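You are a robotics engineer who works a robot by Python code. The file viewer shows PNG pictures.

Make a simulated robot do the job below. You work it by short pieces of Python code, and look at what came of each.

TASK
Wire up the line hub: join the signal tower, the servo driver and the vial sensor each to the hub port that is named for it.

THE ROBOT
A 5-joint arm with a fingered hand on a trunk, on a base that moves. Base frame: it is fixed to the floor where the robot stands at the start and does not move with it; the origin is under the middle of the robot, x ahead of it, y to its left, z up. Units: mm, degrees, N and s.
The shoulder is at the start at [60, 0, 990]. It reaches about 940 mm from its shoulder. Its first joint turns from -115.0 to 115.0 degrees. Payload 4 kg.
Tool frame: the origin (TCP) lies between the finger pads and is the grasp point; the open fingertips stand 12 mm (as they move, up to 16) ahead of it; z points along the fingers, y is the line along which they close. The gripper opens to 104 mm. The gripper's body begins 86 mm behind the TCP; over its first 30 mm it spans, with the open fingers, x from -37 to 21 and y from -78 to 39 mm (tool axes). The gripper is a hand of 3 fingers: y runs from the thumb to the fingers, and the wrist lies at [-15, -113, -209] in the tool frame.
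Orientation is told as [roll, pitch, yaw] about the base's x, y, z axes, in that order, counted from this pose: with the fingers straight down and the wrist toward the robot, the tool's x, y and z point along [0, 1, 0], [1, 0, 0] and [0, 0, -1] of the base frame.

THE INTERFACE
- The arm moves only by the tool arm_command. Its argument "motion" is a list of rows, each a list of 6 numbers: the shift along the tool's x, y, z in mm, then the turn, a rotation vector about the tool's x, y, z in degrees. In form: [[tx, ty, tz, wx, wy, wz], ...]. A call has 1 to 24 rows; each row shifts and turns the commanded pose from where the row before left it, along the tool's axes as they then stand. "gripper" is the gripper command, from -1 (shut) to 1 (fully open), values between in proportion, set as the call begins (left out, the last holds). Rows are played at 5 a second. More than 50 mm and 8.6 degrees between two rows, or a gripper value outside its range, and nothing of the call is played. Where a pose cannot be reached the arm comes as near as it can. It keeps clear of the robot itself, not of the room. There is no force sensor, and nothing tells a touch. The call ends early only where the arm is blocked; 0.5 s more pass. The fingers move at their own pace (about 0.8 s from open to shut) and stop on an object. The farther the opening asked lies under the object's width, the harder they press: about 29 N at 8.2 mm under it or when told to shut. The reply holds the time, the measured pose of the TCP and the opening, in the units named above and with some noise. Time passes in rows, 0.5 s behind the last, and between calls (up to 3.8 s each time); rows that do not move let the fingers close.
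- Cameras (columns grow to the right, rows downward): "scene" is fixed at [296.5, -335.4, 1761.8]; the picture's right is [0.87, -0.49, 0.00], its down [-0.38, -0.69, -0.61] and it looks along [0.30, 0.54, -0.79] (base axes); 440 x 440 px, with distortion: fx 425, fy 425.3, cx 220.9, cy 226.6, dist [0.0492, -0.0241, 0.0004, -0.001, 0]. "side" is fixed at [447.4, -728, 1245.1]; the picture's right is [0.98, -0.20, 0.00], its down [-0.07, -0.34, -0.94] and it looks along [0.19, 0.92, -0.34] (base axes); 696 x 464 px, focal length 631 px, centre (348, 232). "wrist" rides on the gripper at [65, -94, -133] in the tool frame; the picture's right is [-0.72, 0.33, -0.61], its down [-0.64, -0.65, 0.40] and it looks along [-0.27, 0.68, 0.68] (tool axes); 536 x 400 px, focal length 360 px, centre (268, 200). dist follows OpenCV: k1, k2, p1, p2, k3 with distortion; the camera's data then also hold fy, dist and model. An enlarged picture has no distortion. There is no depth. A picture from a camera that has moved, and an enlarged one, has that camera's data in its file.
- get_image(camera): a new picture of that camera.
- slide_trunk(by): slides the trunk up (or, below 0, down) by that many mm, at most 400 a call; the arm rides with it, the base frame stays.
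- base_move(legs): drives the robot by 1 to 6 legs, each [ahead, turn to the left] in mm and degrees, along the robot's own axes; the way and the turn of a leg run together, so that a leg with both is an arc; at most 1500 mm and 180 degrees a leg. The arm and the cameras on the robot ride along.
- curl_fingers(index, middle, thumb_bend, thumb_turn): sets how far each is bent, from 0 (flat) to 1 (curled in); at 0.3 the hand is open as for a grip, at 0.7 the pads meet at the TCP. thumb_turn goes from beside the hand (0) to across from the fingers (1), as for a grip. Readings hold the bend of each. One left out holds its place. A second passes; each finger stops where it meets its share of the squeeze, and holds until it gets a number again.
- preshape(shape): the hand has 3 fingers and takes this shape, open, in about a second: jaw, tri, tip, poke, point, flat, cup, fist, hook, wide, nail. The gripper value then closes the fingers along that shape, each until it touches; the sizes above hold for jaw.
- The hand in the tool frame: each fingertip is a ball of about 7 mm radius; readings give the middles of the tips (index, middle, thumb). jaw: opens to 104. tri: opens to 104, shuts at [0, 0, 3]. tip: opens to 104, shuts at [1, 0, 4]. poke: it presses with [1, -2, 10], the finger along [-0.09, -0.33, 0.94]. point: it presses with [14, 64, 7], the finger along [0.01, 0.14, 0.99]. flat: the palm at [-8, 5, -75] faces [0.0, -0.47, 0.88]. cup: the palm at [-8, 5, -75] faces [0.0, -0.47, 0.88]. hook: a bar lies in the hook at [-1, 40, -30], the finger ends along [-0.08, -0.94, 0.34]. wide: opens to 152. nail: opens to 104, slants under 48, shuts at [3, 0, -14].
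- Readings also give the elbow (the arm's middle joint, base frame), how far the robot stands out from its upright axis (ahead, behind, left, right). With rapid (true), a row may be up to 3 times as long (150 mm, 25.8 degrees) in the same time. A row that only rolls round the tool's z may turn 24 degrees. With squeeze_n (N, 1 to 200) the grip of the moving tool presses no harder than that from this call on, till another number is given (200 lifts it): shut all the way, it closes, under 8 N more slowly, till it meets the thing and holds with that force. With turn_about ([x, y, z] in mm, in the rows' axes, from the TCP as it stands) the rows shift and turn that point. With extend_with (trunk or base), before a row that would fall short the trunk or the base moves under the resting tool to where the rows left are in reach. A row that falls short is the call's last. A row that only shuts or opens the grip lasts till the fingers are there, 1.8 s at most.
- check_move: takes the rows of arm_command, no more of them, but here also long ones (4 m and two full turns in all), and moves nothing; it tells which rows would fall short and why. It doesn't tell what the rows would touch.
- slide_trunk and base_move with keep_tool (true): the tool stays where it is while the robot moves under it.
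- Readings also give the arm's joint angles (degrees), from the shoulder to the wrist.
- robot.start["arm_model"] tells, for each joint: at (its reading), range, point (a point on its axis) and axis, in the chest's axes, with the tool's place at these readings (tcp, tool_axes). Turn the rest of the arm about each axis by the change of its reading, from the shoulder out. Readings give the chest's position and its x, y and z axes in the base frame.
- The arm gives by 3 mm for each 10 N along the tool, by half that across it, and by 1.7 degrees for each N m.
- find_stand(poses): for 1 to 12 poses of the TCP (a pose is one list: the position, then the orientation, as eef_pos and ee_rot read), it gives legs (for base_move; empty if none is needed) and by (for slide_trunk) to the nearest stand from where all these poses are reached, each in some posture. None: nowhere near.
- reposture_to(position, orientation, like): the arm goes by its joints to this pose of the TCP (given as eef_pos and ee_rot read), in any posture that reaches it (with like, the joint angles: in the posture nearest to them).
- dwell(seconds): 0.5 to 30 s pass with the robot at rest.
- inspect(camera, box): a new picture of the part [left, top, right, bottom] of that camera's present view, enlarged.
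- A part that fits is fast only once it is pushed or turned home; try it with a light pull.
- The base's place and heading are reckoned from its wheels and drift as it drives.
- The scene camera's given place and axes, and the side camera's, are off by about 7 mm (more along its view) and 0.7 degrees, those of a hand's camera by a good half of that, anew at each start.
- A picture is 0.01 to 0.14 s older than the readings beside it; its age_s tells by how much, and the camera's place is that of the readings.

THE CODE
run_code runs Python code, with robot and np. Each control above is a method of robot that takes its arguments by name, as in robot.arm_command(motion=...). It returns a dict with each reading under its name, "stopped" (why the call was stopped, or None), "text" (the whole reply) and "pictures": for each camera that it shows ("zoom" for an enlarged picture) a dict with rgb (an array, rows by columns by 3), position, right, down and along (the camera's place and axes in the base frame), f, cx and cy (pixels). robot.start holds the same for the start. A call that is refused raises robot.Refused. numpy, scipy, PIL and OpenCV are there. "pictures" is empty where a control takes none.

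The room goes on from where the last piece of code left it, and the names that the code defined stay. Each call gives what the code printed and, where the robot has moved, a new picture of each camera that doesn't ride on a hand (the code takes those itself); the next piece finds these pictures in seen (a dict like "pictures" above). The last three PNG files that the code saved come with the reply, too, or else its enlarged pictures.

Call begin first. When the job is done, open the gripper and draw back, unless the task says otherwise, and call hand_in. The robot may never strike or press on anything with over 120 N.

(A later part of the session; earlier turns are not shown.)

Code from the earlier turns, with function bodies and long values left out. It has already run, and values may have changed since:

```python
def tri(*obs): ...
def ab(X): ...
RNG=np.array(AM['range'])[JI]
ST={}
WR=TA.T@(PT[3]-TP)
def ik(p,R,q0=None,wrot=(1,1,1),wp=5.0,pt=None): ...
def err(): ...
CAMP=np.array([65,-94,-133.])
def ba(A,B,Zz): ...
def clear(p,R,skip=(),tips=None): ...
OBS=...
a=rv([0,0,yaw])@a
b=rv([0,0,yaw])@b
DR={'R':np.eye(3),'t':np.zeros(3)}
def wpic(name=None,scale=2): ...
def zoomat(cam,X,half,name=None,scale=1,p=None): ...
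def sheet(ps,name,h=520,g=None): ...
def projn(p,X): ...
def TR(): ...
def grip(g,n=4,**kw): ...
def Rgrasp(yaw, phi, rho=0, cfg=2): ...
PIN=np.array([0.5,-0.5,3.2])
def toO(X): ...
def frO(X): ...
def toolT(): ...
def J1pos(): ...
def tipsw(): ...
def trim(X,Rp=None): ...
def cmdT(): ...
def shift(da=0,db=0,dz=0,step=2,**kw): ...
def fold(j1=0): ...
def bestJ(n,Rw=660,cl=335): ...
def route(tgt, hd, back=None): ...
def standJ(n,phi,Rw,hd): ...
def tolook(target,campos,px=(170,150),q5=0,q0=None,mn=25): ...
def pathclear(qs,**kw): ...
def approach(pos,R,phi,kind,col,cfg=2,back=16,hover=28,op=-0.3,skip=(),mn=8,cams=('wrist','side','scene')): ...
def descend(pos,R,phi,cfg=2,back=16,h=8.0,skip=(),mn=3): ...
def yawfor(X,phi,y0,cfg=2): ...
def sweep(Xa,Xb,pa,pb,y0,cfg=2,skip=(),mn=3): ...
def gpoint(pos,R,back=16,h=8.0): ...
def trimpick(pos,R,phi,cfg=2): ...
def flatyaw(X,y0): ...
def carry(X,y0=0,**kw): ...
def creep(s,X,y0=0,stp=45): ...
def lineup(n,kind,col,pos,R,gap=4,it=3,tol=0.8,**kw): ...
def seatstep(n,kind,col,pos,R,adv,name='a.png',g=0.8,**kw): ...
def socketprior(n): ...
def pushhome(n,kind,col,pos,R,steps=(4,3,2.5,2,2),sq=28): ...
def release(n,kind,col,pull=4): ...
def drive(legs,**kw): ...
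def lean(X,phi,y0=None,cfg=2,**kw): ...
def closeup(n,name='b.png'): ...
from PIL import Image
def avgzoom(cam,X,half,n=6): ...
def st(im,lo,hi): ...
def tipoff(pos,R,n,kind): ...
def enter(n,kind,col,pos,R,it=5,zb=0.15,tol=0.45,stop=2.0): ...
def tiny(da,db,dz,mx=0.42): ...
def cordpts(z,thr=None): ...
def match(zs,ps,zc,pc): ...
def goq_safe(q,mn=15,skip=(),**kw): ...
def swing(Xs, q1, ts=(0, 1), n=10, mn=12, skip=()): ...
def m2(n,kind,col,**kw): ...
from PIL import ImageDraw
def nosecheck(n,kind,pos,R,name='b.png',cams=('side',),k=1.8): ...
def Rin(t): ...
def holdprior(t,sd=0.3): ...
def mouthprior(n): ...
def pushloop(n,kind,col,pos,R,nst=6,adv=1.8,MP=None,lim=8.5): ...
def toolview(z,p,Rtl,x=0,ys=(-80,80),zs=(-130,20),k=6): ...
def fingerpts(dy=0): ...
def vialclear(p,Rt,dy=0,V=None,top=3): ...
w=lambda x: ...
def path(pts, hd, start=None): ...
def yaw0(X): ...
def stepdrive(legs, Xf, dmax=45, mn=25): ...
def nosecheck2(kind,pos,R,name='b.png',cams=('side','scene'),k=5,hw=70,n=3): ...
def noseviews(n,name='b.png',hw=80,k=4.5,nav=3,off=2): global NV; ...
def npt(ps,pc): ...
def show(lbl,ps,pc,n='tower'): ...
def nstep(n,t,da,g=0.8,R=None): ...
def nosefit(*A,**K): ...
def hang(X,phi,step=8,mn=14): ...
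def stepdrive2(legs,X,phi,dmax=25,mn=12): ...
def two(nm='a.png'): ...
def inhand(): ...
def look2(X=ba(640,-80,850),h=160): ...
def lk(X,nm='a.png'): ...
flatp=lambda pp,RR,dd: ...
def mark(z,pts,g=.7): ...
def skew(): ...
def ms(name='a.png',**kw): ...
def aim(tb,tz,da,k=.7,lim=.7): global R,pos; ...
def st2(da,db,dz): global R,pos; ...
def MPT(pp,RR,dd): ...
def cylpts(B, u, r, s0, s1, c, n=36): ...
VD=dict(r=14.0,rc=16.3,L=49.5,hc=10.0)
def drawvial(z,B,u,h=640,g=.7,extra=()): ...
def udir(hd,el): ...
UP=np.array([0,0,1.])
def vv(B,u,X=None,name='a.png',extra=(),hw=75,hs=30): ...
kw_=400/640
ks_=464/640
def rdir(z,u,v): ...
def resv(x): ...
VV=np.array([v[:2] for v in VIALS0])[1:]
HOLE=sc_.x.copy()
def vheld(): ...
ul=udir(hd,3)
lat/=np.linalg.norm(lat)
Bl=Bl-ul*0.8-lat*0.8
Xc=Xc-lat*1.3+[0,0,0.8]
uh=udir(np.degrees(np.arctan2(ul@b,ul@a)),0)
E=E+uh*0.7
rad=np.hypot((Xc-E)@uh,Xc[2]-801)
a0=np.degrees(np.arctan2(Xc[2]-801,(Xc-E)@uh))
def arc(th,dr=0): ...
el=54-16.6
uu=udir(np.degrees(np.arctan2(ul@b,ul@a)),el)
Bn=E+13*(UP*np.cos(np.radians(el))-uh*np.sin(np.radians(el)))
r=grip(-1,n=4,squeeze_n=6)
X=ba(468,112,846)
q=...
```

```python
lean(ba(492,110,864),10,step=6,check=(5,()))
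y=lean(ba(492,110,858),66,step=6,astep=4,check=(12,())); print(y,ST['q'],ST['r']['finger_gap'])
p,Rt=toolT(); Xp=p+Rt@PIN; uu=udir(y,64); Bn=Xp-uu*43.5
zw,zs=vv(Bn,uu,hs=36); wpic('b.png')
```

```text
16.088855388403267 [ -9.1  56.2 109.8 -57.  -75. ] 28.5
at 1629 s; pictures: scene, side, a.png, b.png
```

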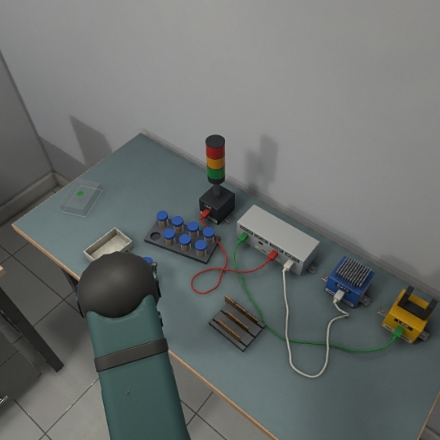

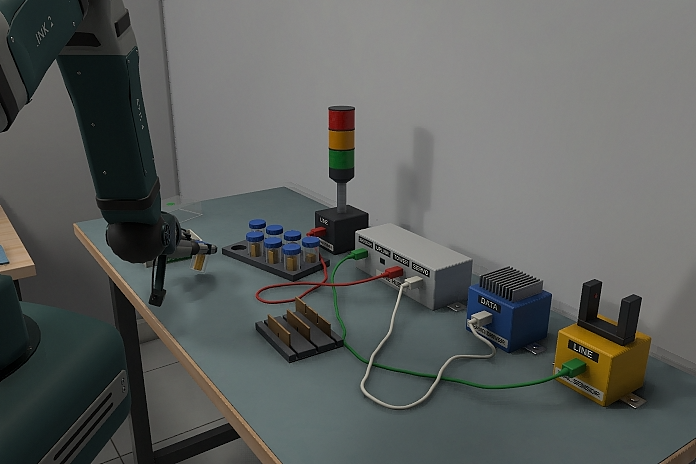

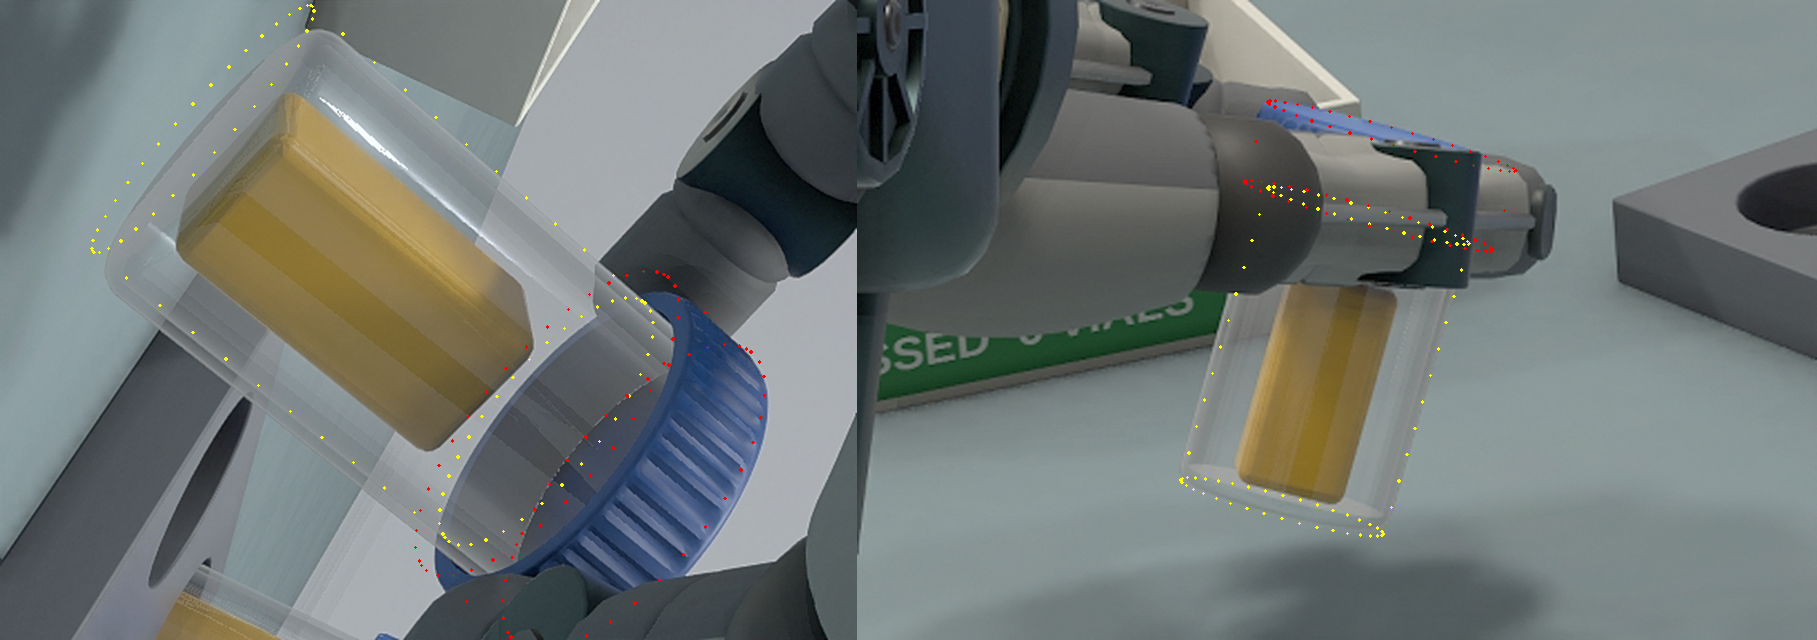

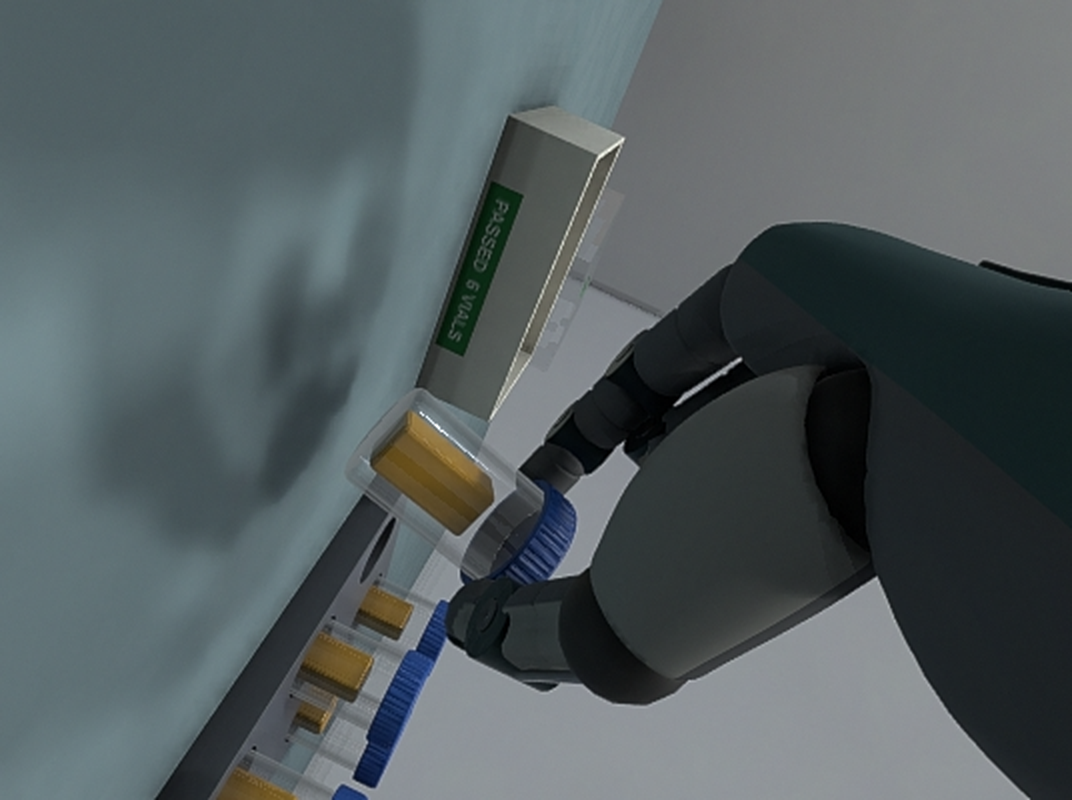

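```python
grip(-1,n=3,squeeze_n=4); hh=udir(y,0)
X1=ba(492,110,843.6)
lean(X1,66,step=3,check=(10,()),bl=0); print(TR().T@err()[0])
lean(X1-hh*10,66,step=2,check=(10,()),bl=0); print(TR().T@err()[0])
Bn=X1-hh*20.5; Bn[2]=801
zw,zs=vv(Bn,UP,hs=36,name='b.png')
lean(X1-hh*20.5-[0,0,0.6],66,step=2,check=(10,()),bl=0); print(TR().T@err()[0],ST['r']['finger_gap'])
zw,zs=vv(Bn,UP,hs=36)
```

```text
[-0.65  0.27  0.1 ]
[0.22 0.02 0.  ]
[-0.22 -0.78 -0.4 ] 26.5
at 1635 s; pictures: scene, side, b.png, a.png
```

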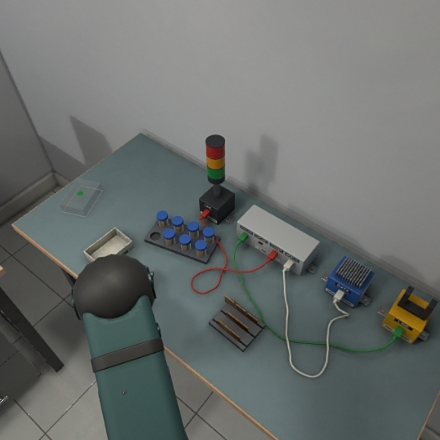

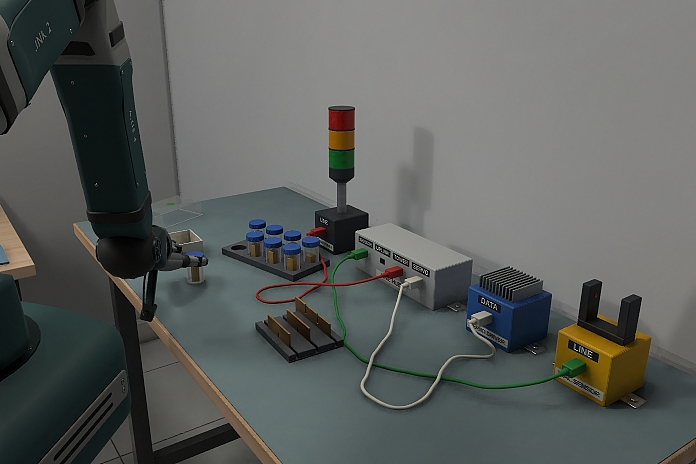

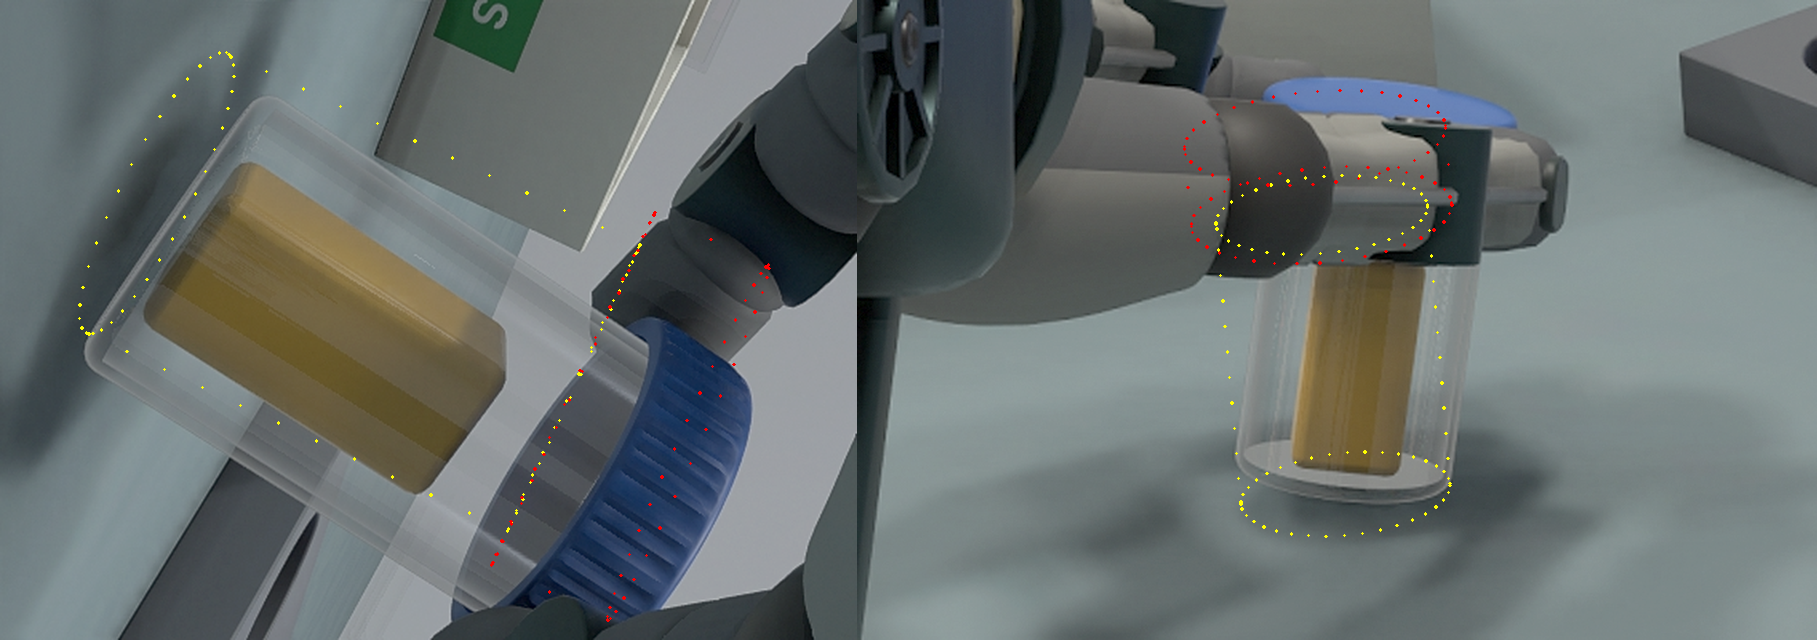

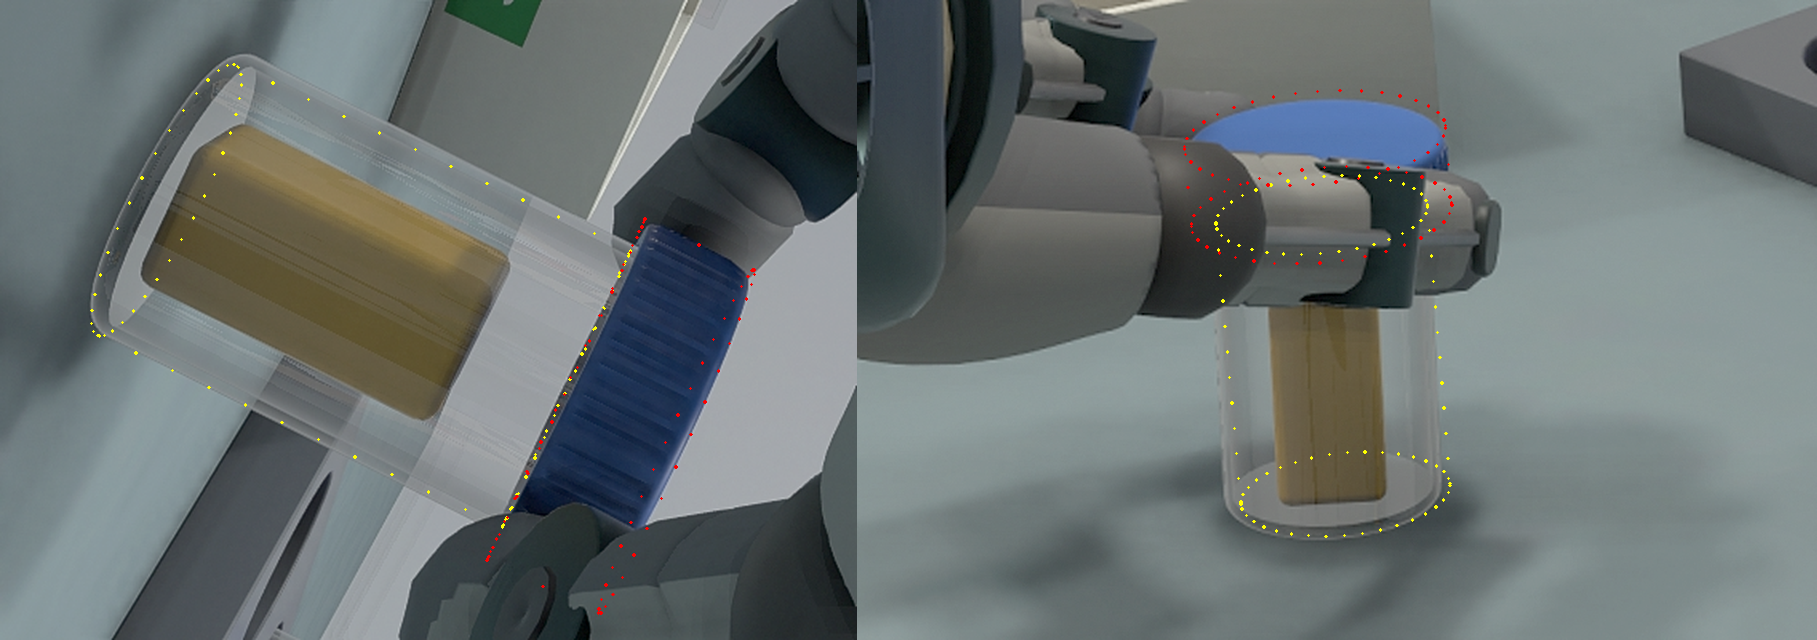

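```python
grip(-1,n=4,squeeze_n=1); r=grip(-0.15,n=7,squeeze_n=6); print(r['finger_gap'])
Xv=Bn+[0,0,43]
lean(Xv+[0,0,36],66,step=6,check=(10,()))
y=lean(Xv+[0,0,36],8,step=8,astep=5,check=(10,())); print(y)
zw,zs=vv(Bn,UP,hs=36)
```

```text
42.1
-26.287238240391837
at 1644 s; pictures: scene, side, a.png
```

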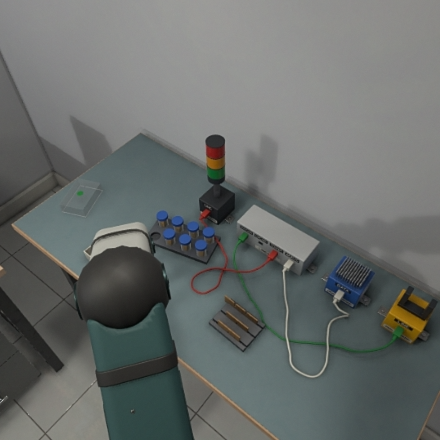

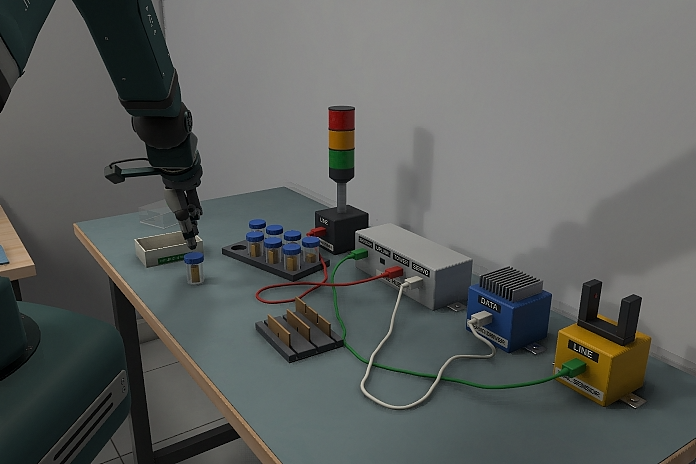

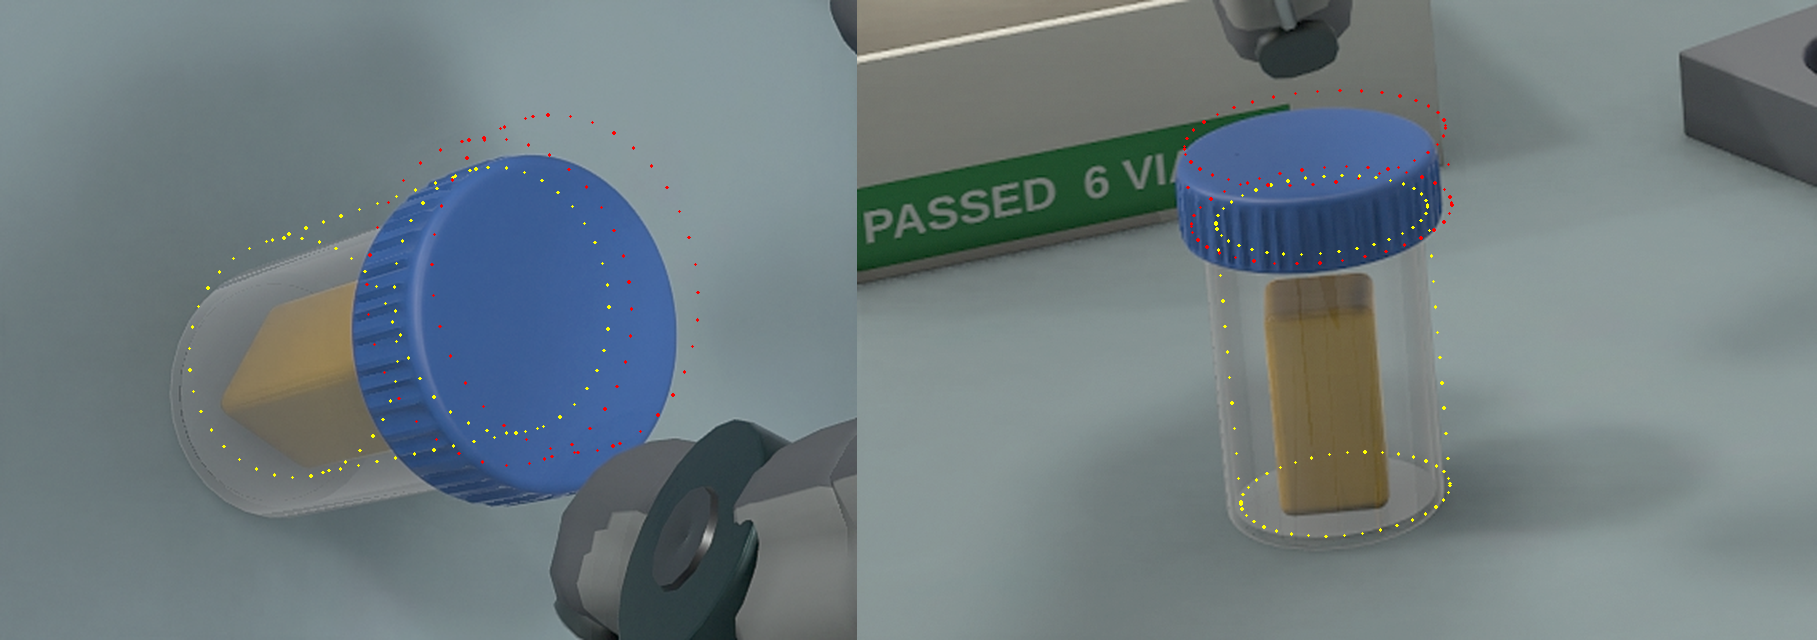

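```python
Ct,e=tri((zw,546*kw_,325*kw_),(zs,452*ks_,154*ks_)); print(ab(Ct),e)
Bn=Ct.copy(); Bn[2]=801; VD['L']=min(49.2,max(48,Ct[2]-801))
Xv=Bn+[0,0,43]
y=lean(Xv,8,step=6,check=(10,())); print(TR().T@err()[0],tipsw())
zw,zs=vv(Bn,UP,hs=36,X=Bn+[0,0,30])
```

```text
[469.56  99.37 850.08] [0.1, 0.1]
[0.38 0.38 1.1 ] [[484.09 126.55 844.07]
 [470.51  95.78 897.43]
 [457.96  73.54 845.58]]
at 1645 s; pictures: scene, side, a.png
```

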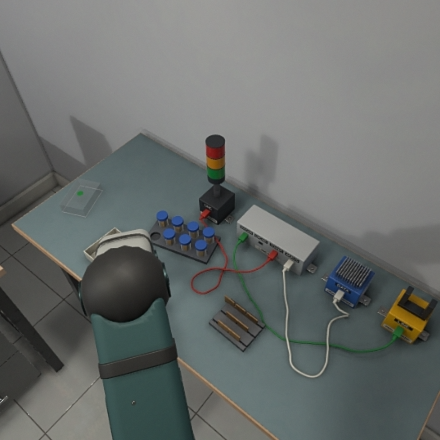

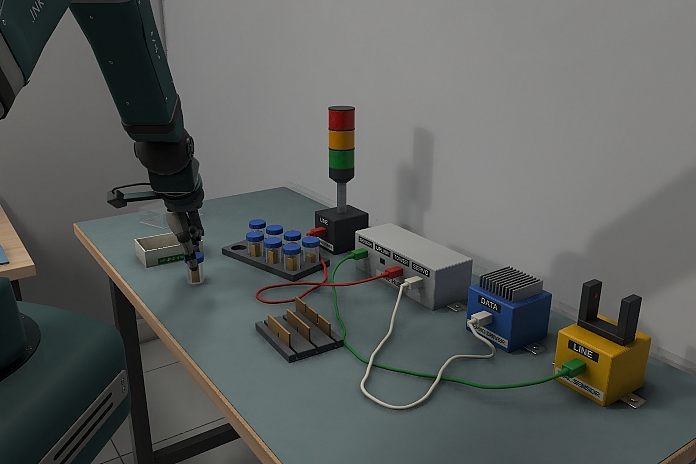

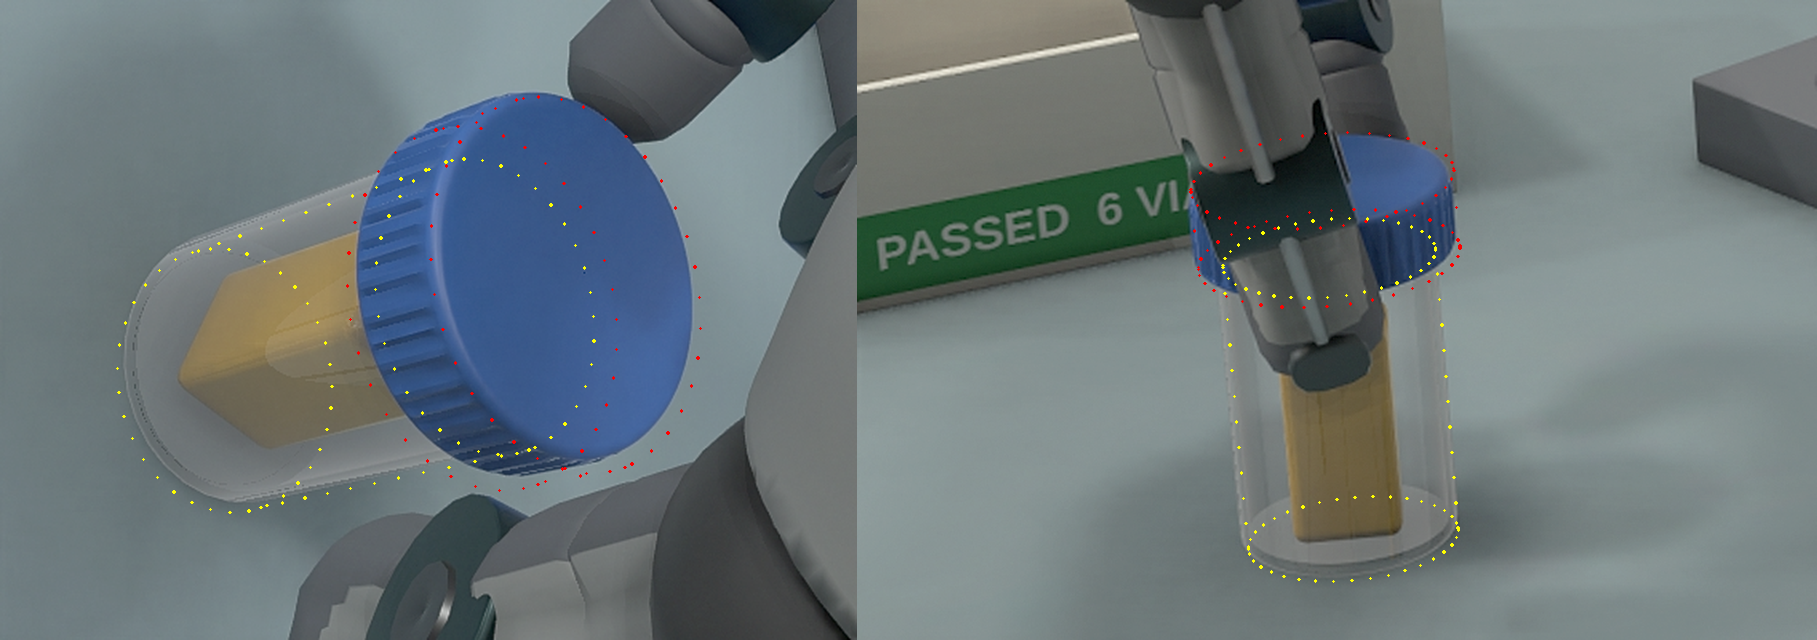

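```python
y=lean(Xv-[0,0,0.5],8,step=6,check=(10,()))
r=grip(-1,n=11,squeeze_n=7); print(r['finger_gap'],ST['tips'])
p,Rt=toolT(); VH=dict(B=Rt.T@(Bn-p),u=Rt.T@UP)
lean(Xv+[0,0,24],8,step=6,check=(10,()))
zw,zs=vv(*vheld(),hs=36,name='b.png')
HC=ba(HOLE[0]-0.3,HOLE[1]-0.3,814.2)
lean(ba(540,160,872),8,step=12,check=(8,()))
B_,u_=vheld(); p,Rt=toolT(); off=p+Rt@PIN-B_
y=lean(HC+[0,0,7]+off,8,step=8,check=(4,())); print(y,TR().T@err()[0])
def holeview(name='a.png'):
    B_,u_=vheld(); X=HC+[0,0,8]; zw=zoomat('wrist',X,62); zs=zoomat('side',X,24); o=[]
    th=np.linspace(0,2*np.pi,40); ring=HC+HOLE[2]*np.c_[np.cos(th),np.sin(th),0*th]
    for z in (zw,zs):
        d=drawvial(z,B_,u_); s_=640/z['rgb'].shape[0]; im=Image.fromarray(d['rgb']); dr=ImageDraw.Draw(im)
        for x,y_ in (projn(z,ring)+.5)*s_: dr.ellipse([x-1.5,y_-1.5,x+1.5,y_+1.5],fill=(0,255,0))
        o.append({'rgb':np.asarray(im)})
    sheet(o,name,640); print('B-HC',ab(B_)-ab(HC),'u',ab(u_)); return zw,zs
zw,zs=holeview()
```

```text
24.6 [[  0.5  19.    4.4]
 [ -9.8  -1.9 -59.1]
 [ -0.2 -23.    2.8]]
-30.06407535899304 [ 0.04 -1.21 -0.1 ]
B-HC [ 0.23 -1.86  6.9 ] u [0. 0. 1.]
at 1655 s; pictures: scene, side, b.png, a.png
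```

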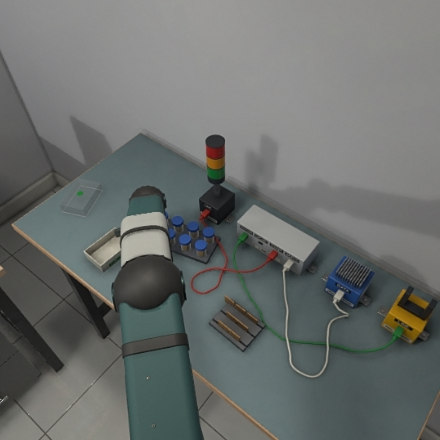

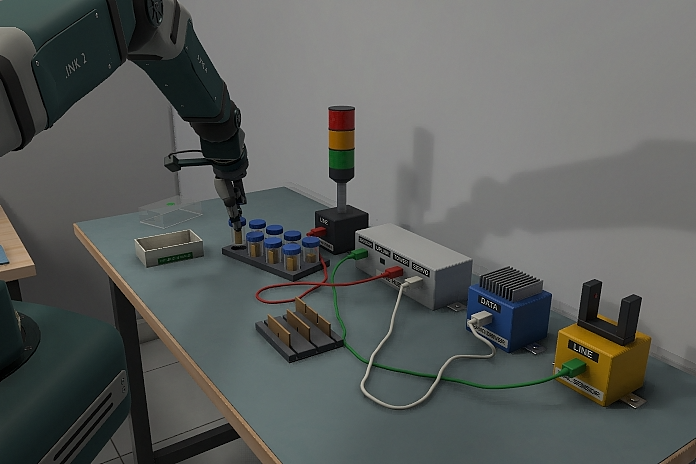

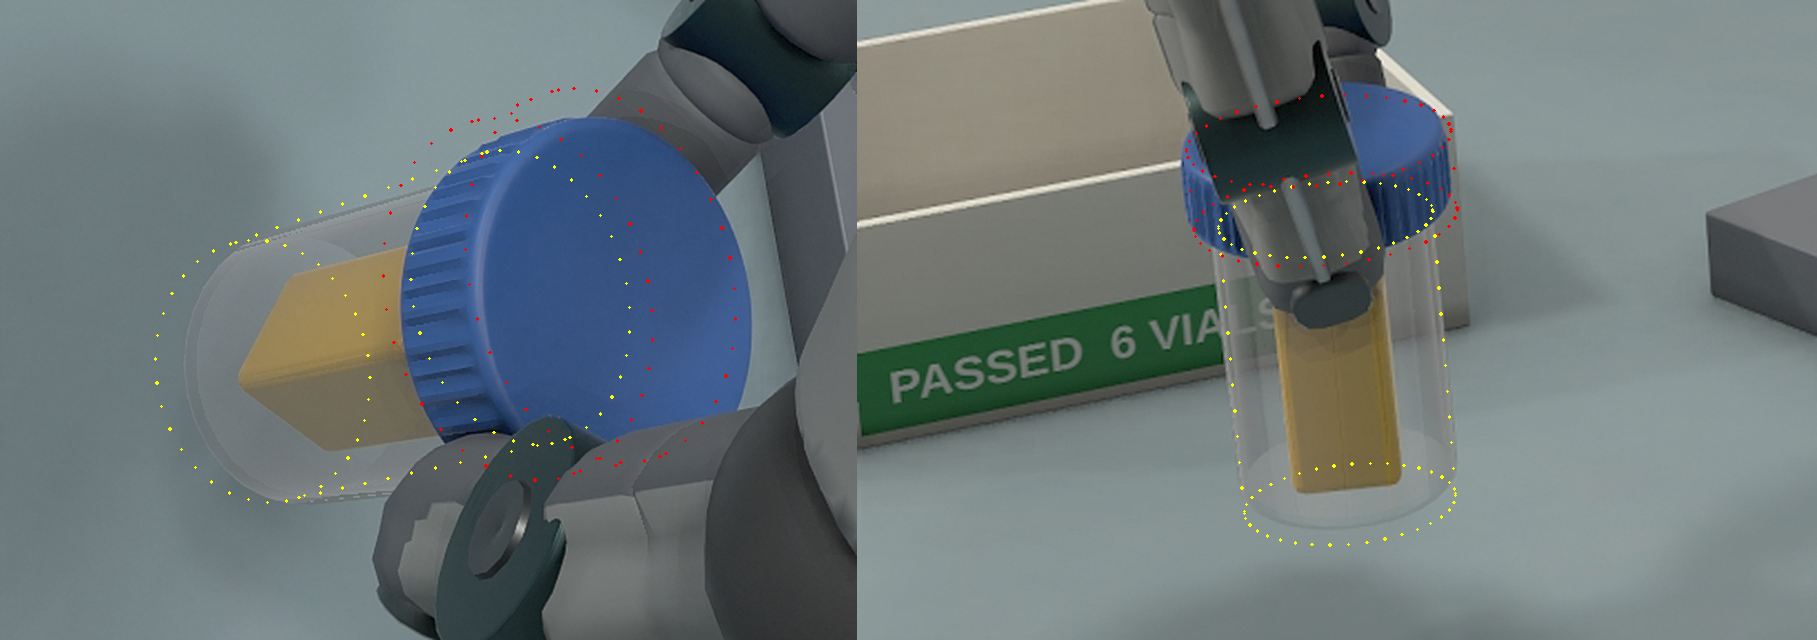

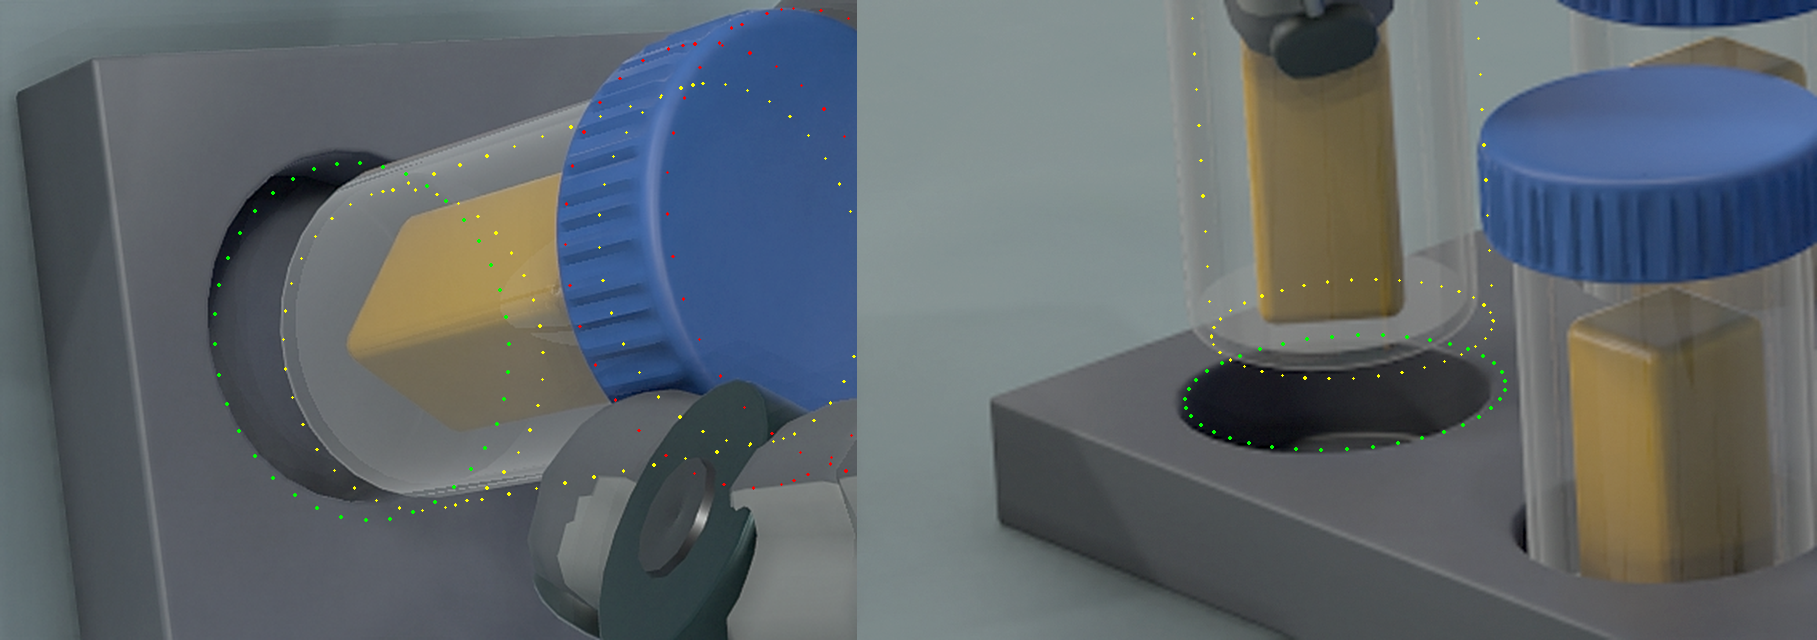

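```python
VH['B']=VH['B']+toolT()[1].T@ba(-0.8,0.2,1.7)
def vmove(da,db,dz,step=2):
    pc_,Rc=cmdT(); X=pc_+Rc@PIN+ba(da,db,dz); lean(X,8,step=step,check=(-1,('rackall',)),bl=0); print('err',TR().T@err()[0],ST['r']['finger_gap'])
vmove(0.7,1.2,-6.5)
zw,zs=holeview()
```

```text
err [-0.28  0.88 -1.1 ] 24.9
B-HC [-0.3   1.55  1.1 ] u [0. 0. 1.]
at 1656 s; pictures: scene, side, a.png
```

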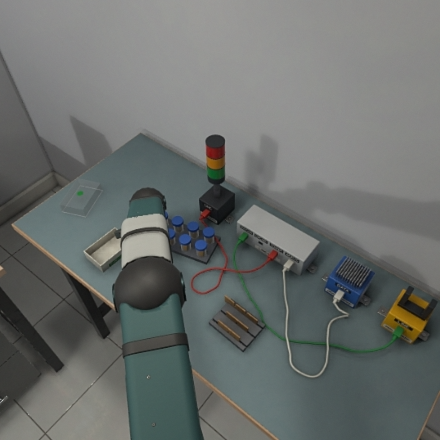

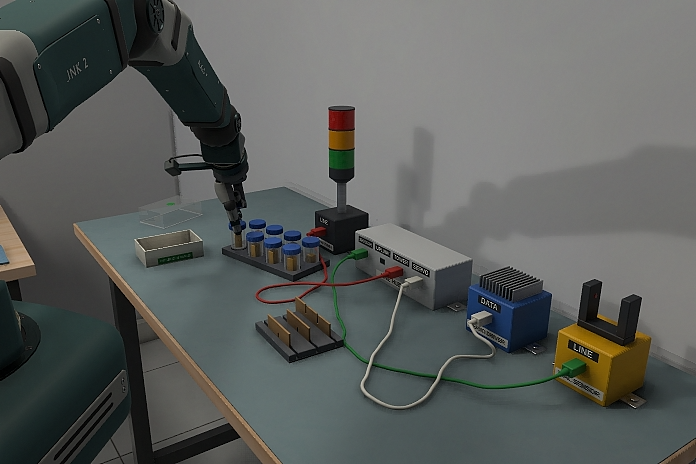

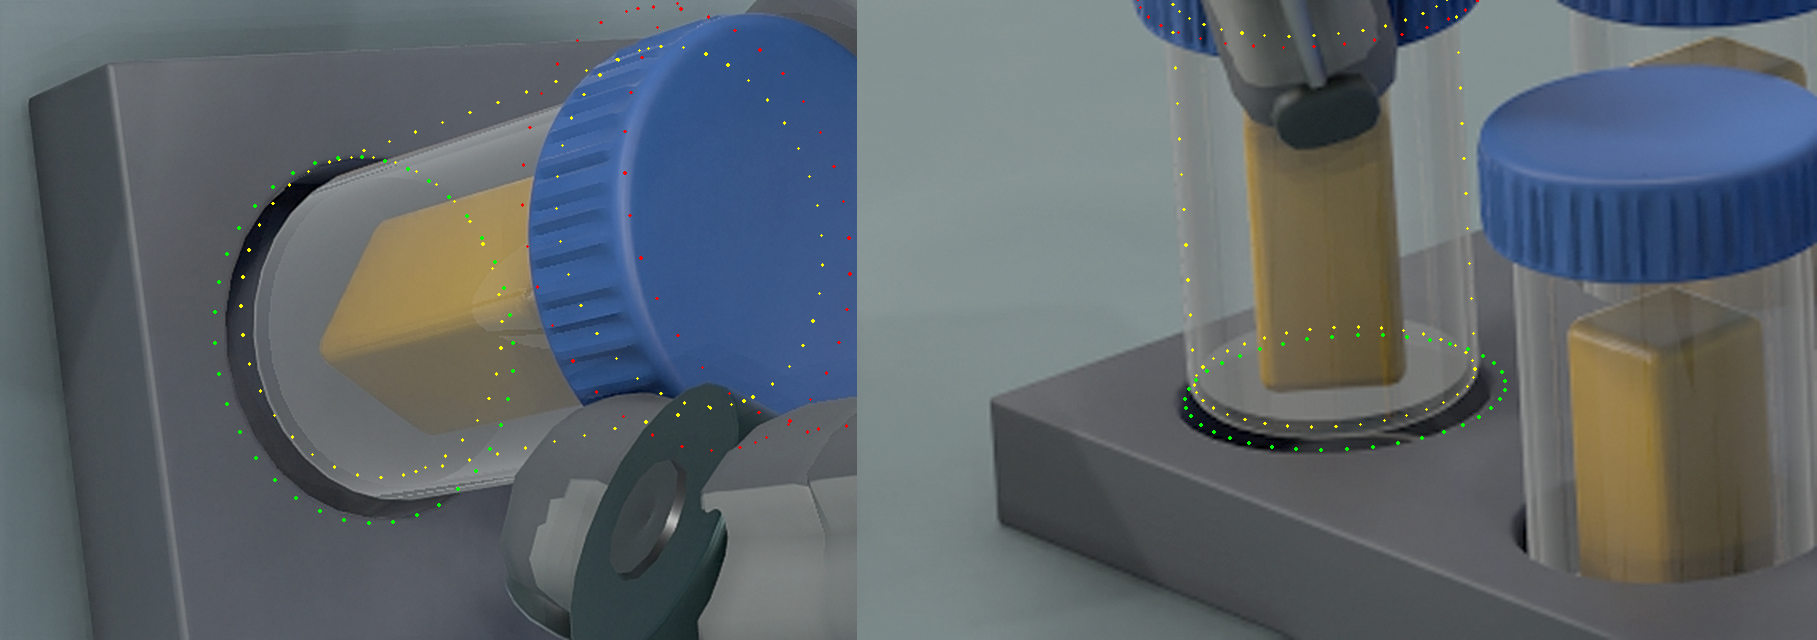

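```python
vmove(0,0,-5,step=1.5); zw,zs=holeview('b.png')
vmove(0,0,-6.5,step=1.5); zw,zs=holeview()
```

```text
err [-0.35  1.23 -0.3 ] 25.1
B-HC [-0.38  1.9  -3.1 ] u [0. 0. 1.]
err [-0.03  1.75  0.6 ] 24.9
B-HC [-0.14  2.47 -8.7 ] u [ 0. -0.  1.]
at 1658 s; pictures: scene, side, b.png, a.png
```

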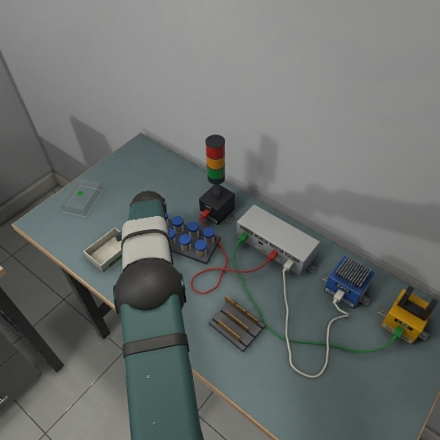

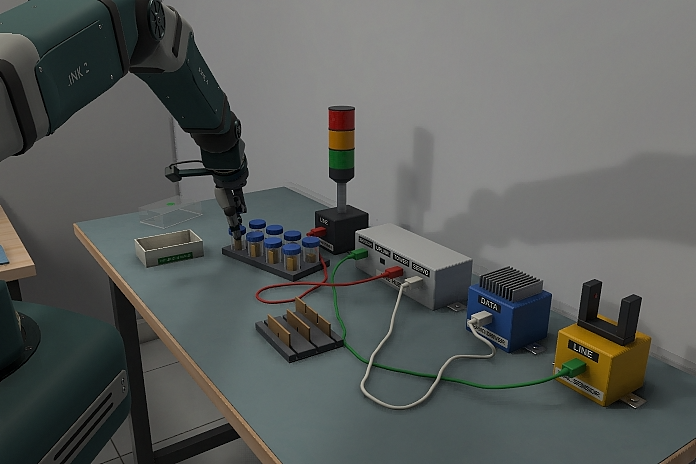

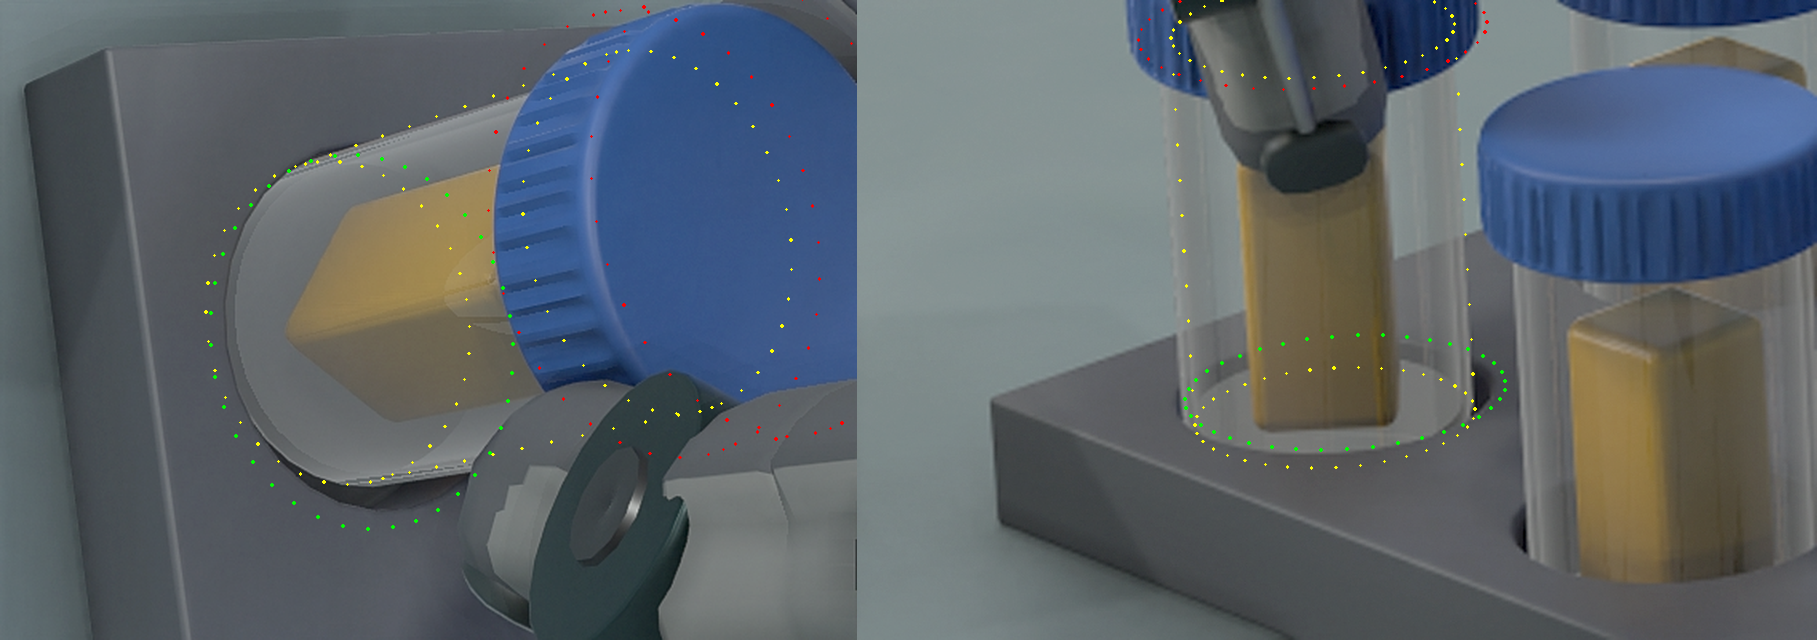

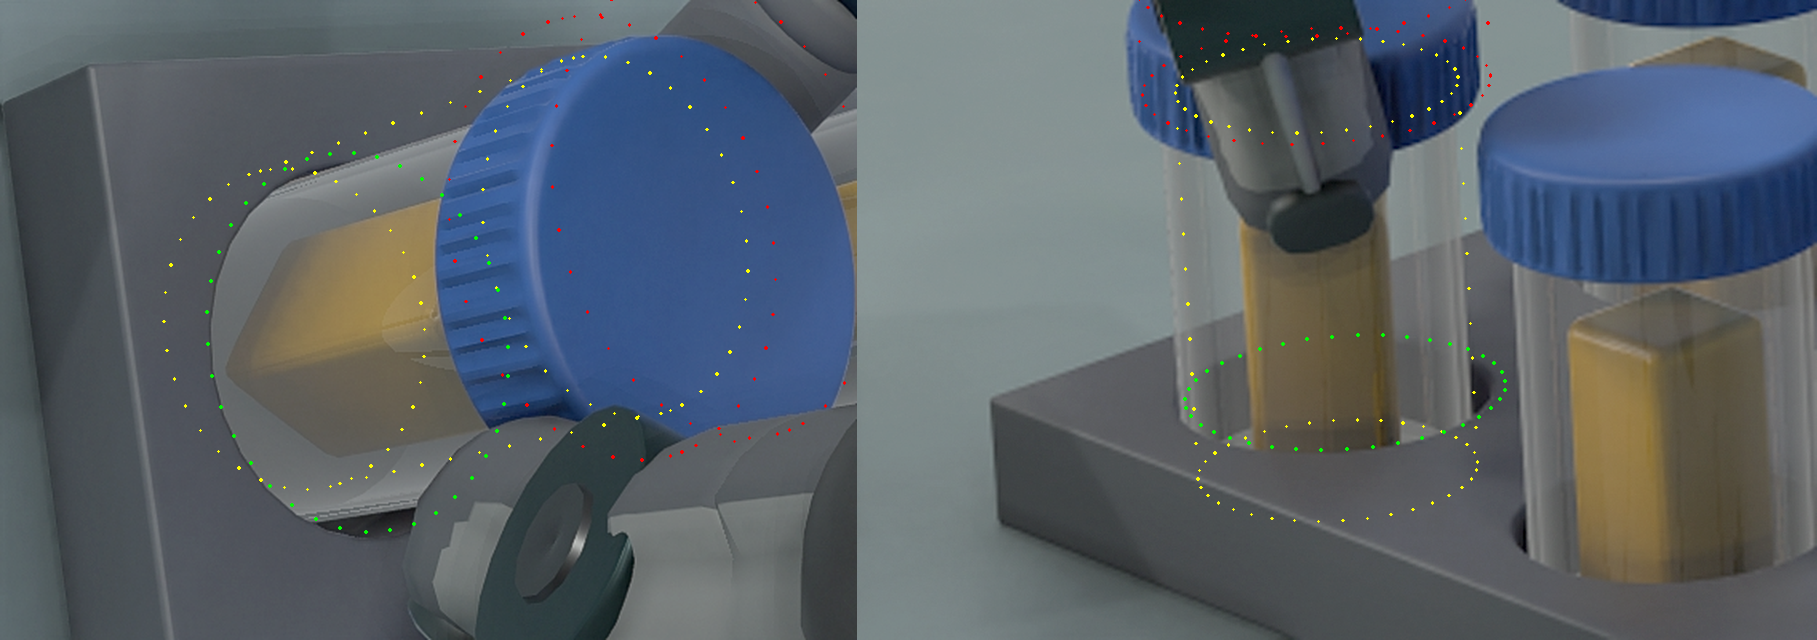

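```python
vmove(0.3,-0.5,-1.3,step=1.5)
grip(-1,n=4,squeeze_n=1); r=grip(-0.17,n=7,squeeze_n=6); print(r['finger_gap'],vialclear(*toolT(),dy=16,V=VV))
vmove(0,0,30,step=5); 
OBS['v0']=(571,602,160,191,853.5)
lean(ba(570,165,940),8,step=15,check=(10,()))
X=ba(615,130,835); zw=zoomat('wrist',X,150); zs=zoomat('side',X,52); sheet([zw,zs],'a.png',640,g=.75)
```

```text
err [-0.62  0.59 -0.9 ] 24.9
41.9 [(7.6, 'thumbIP', 0), (9.5, 'idxDIP', 3), (9.7, 'thumb1', 0)]
err [-0.81  1.42  0.6 ] 41.9
at 1666 s; pictures: scene, side, a.png
```

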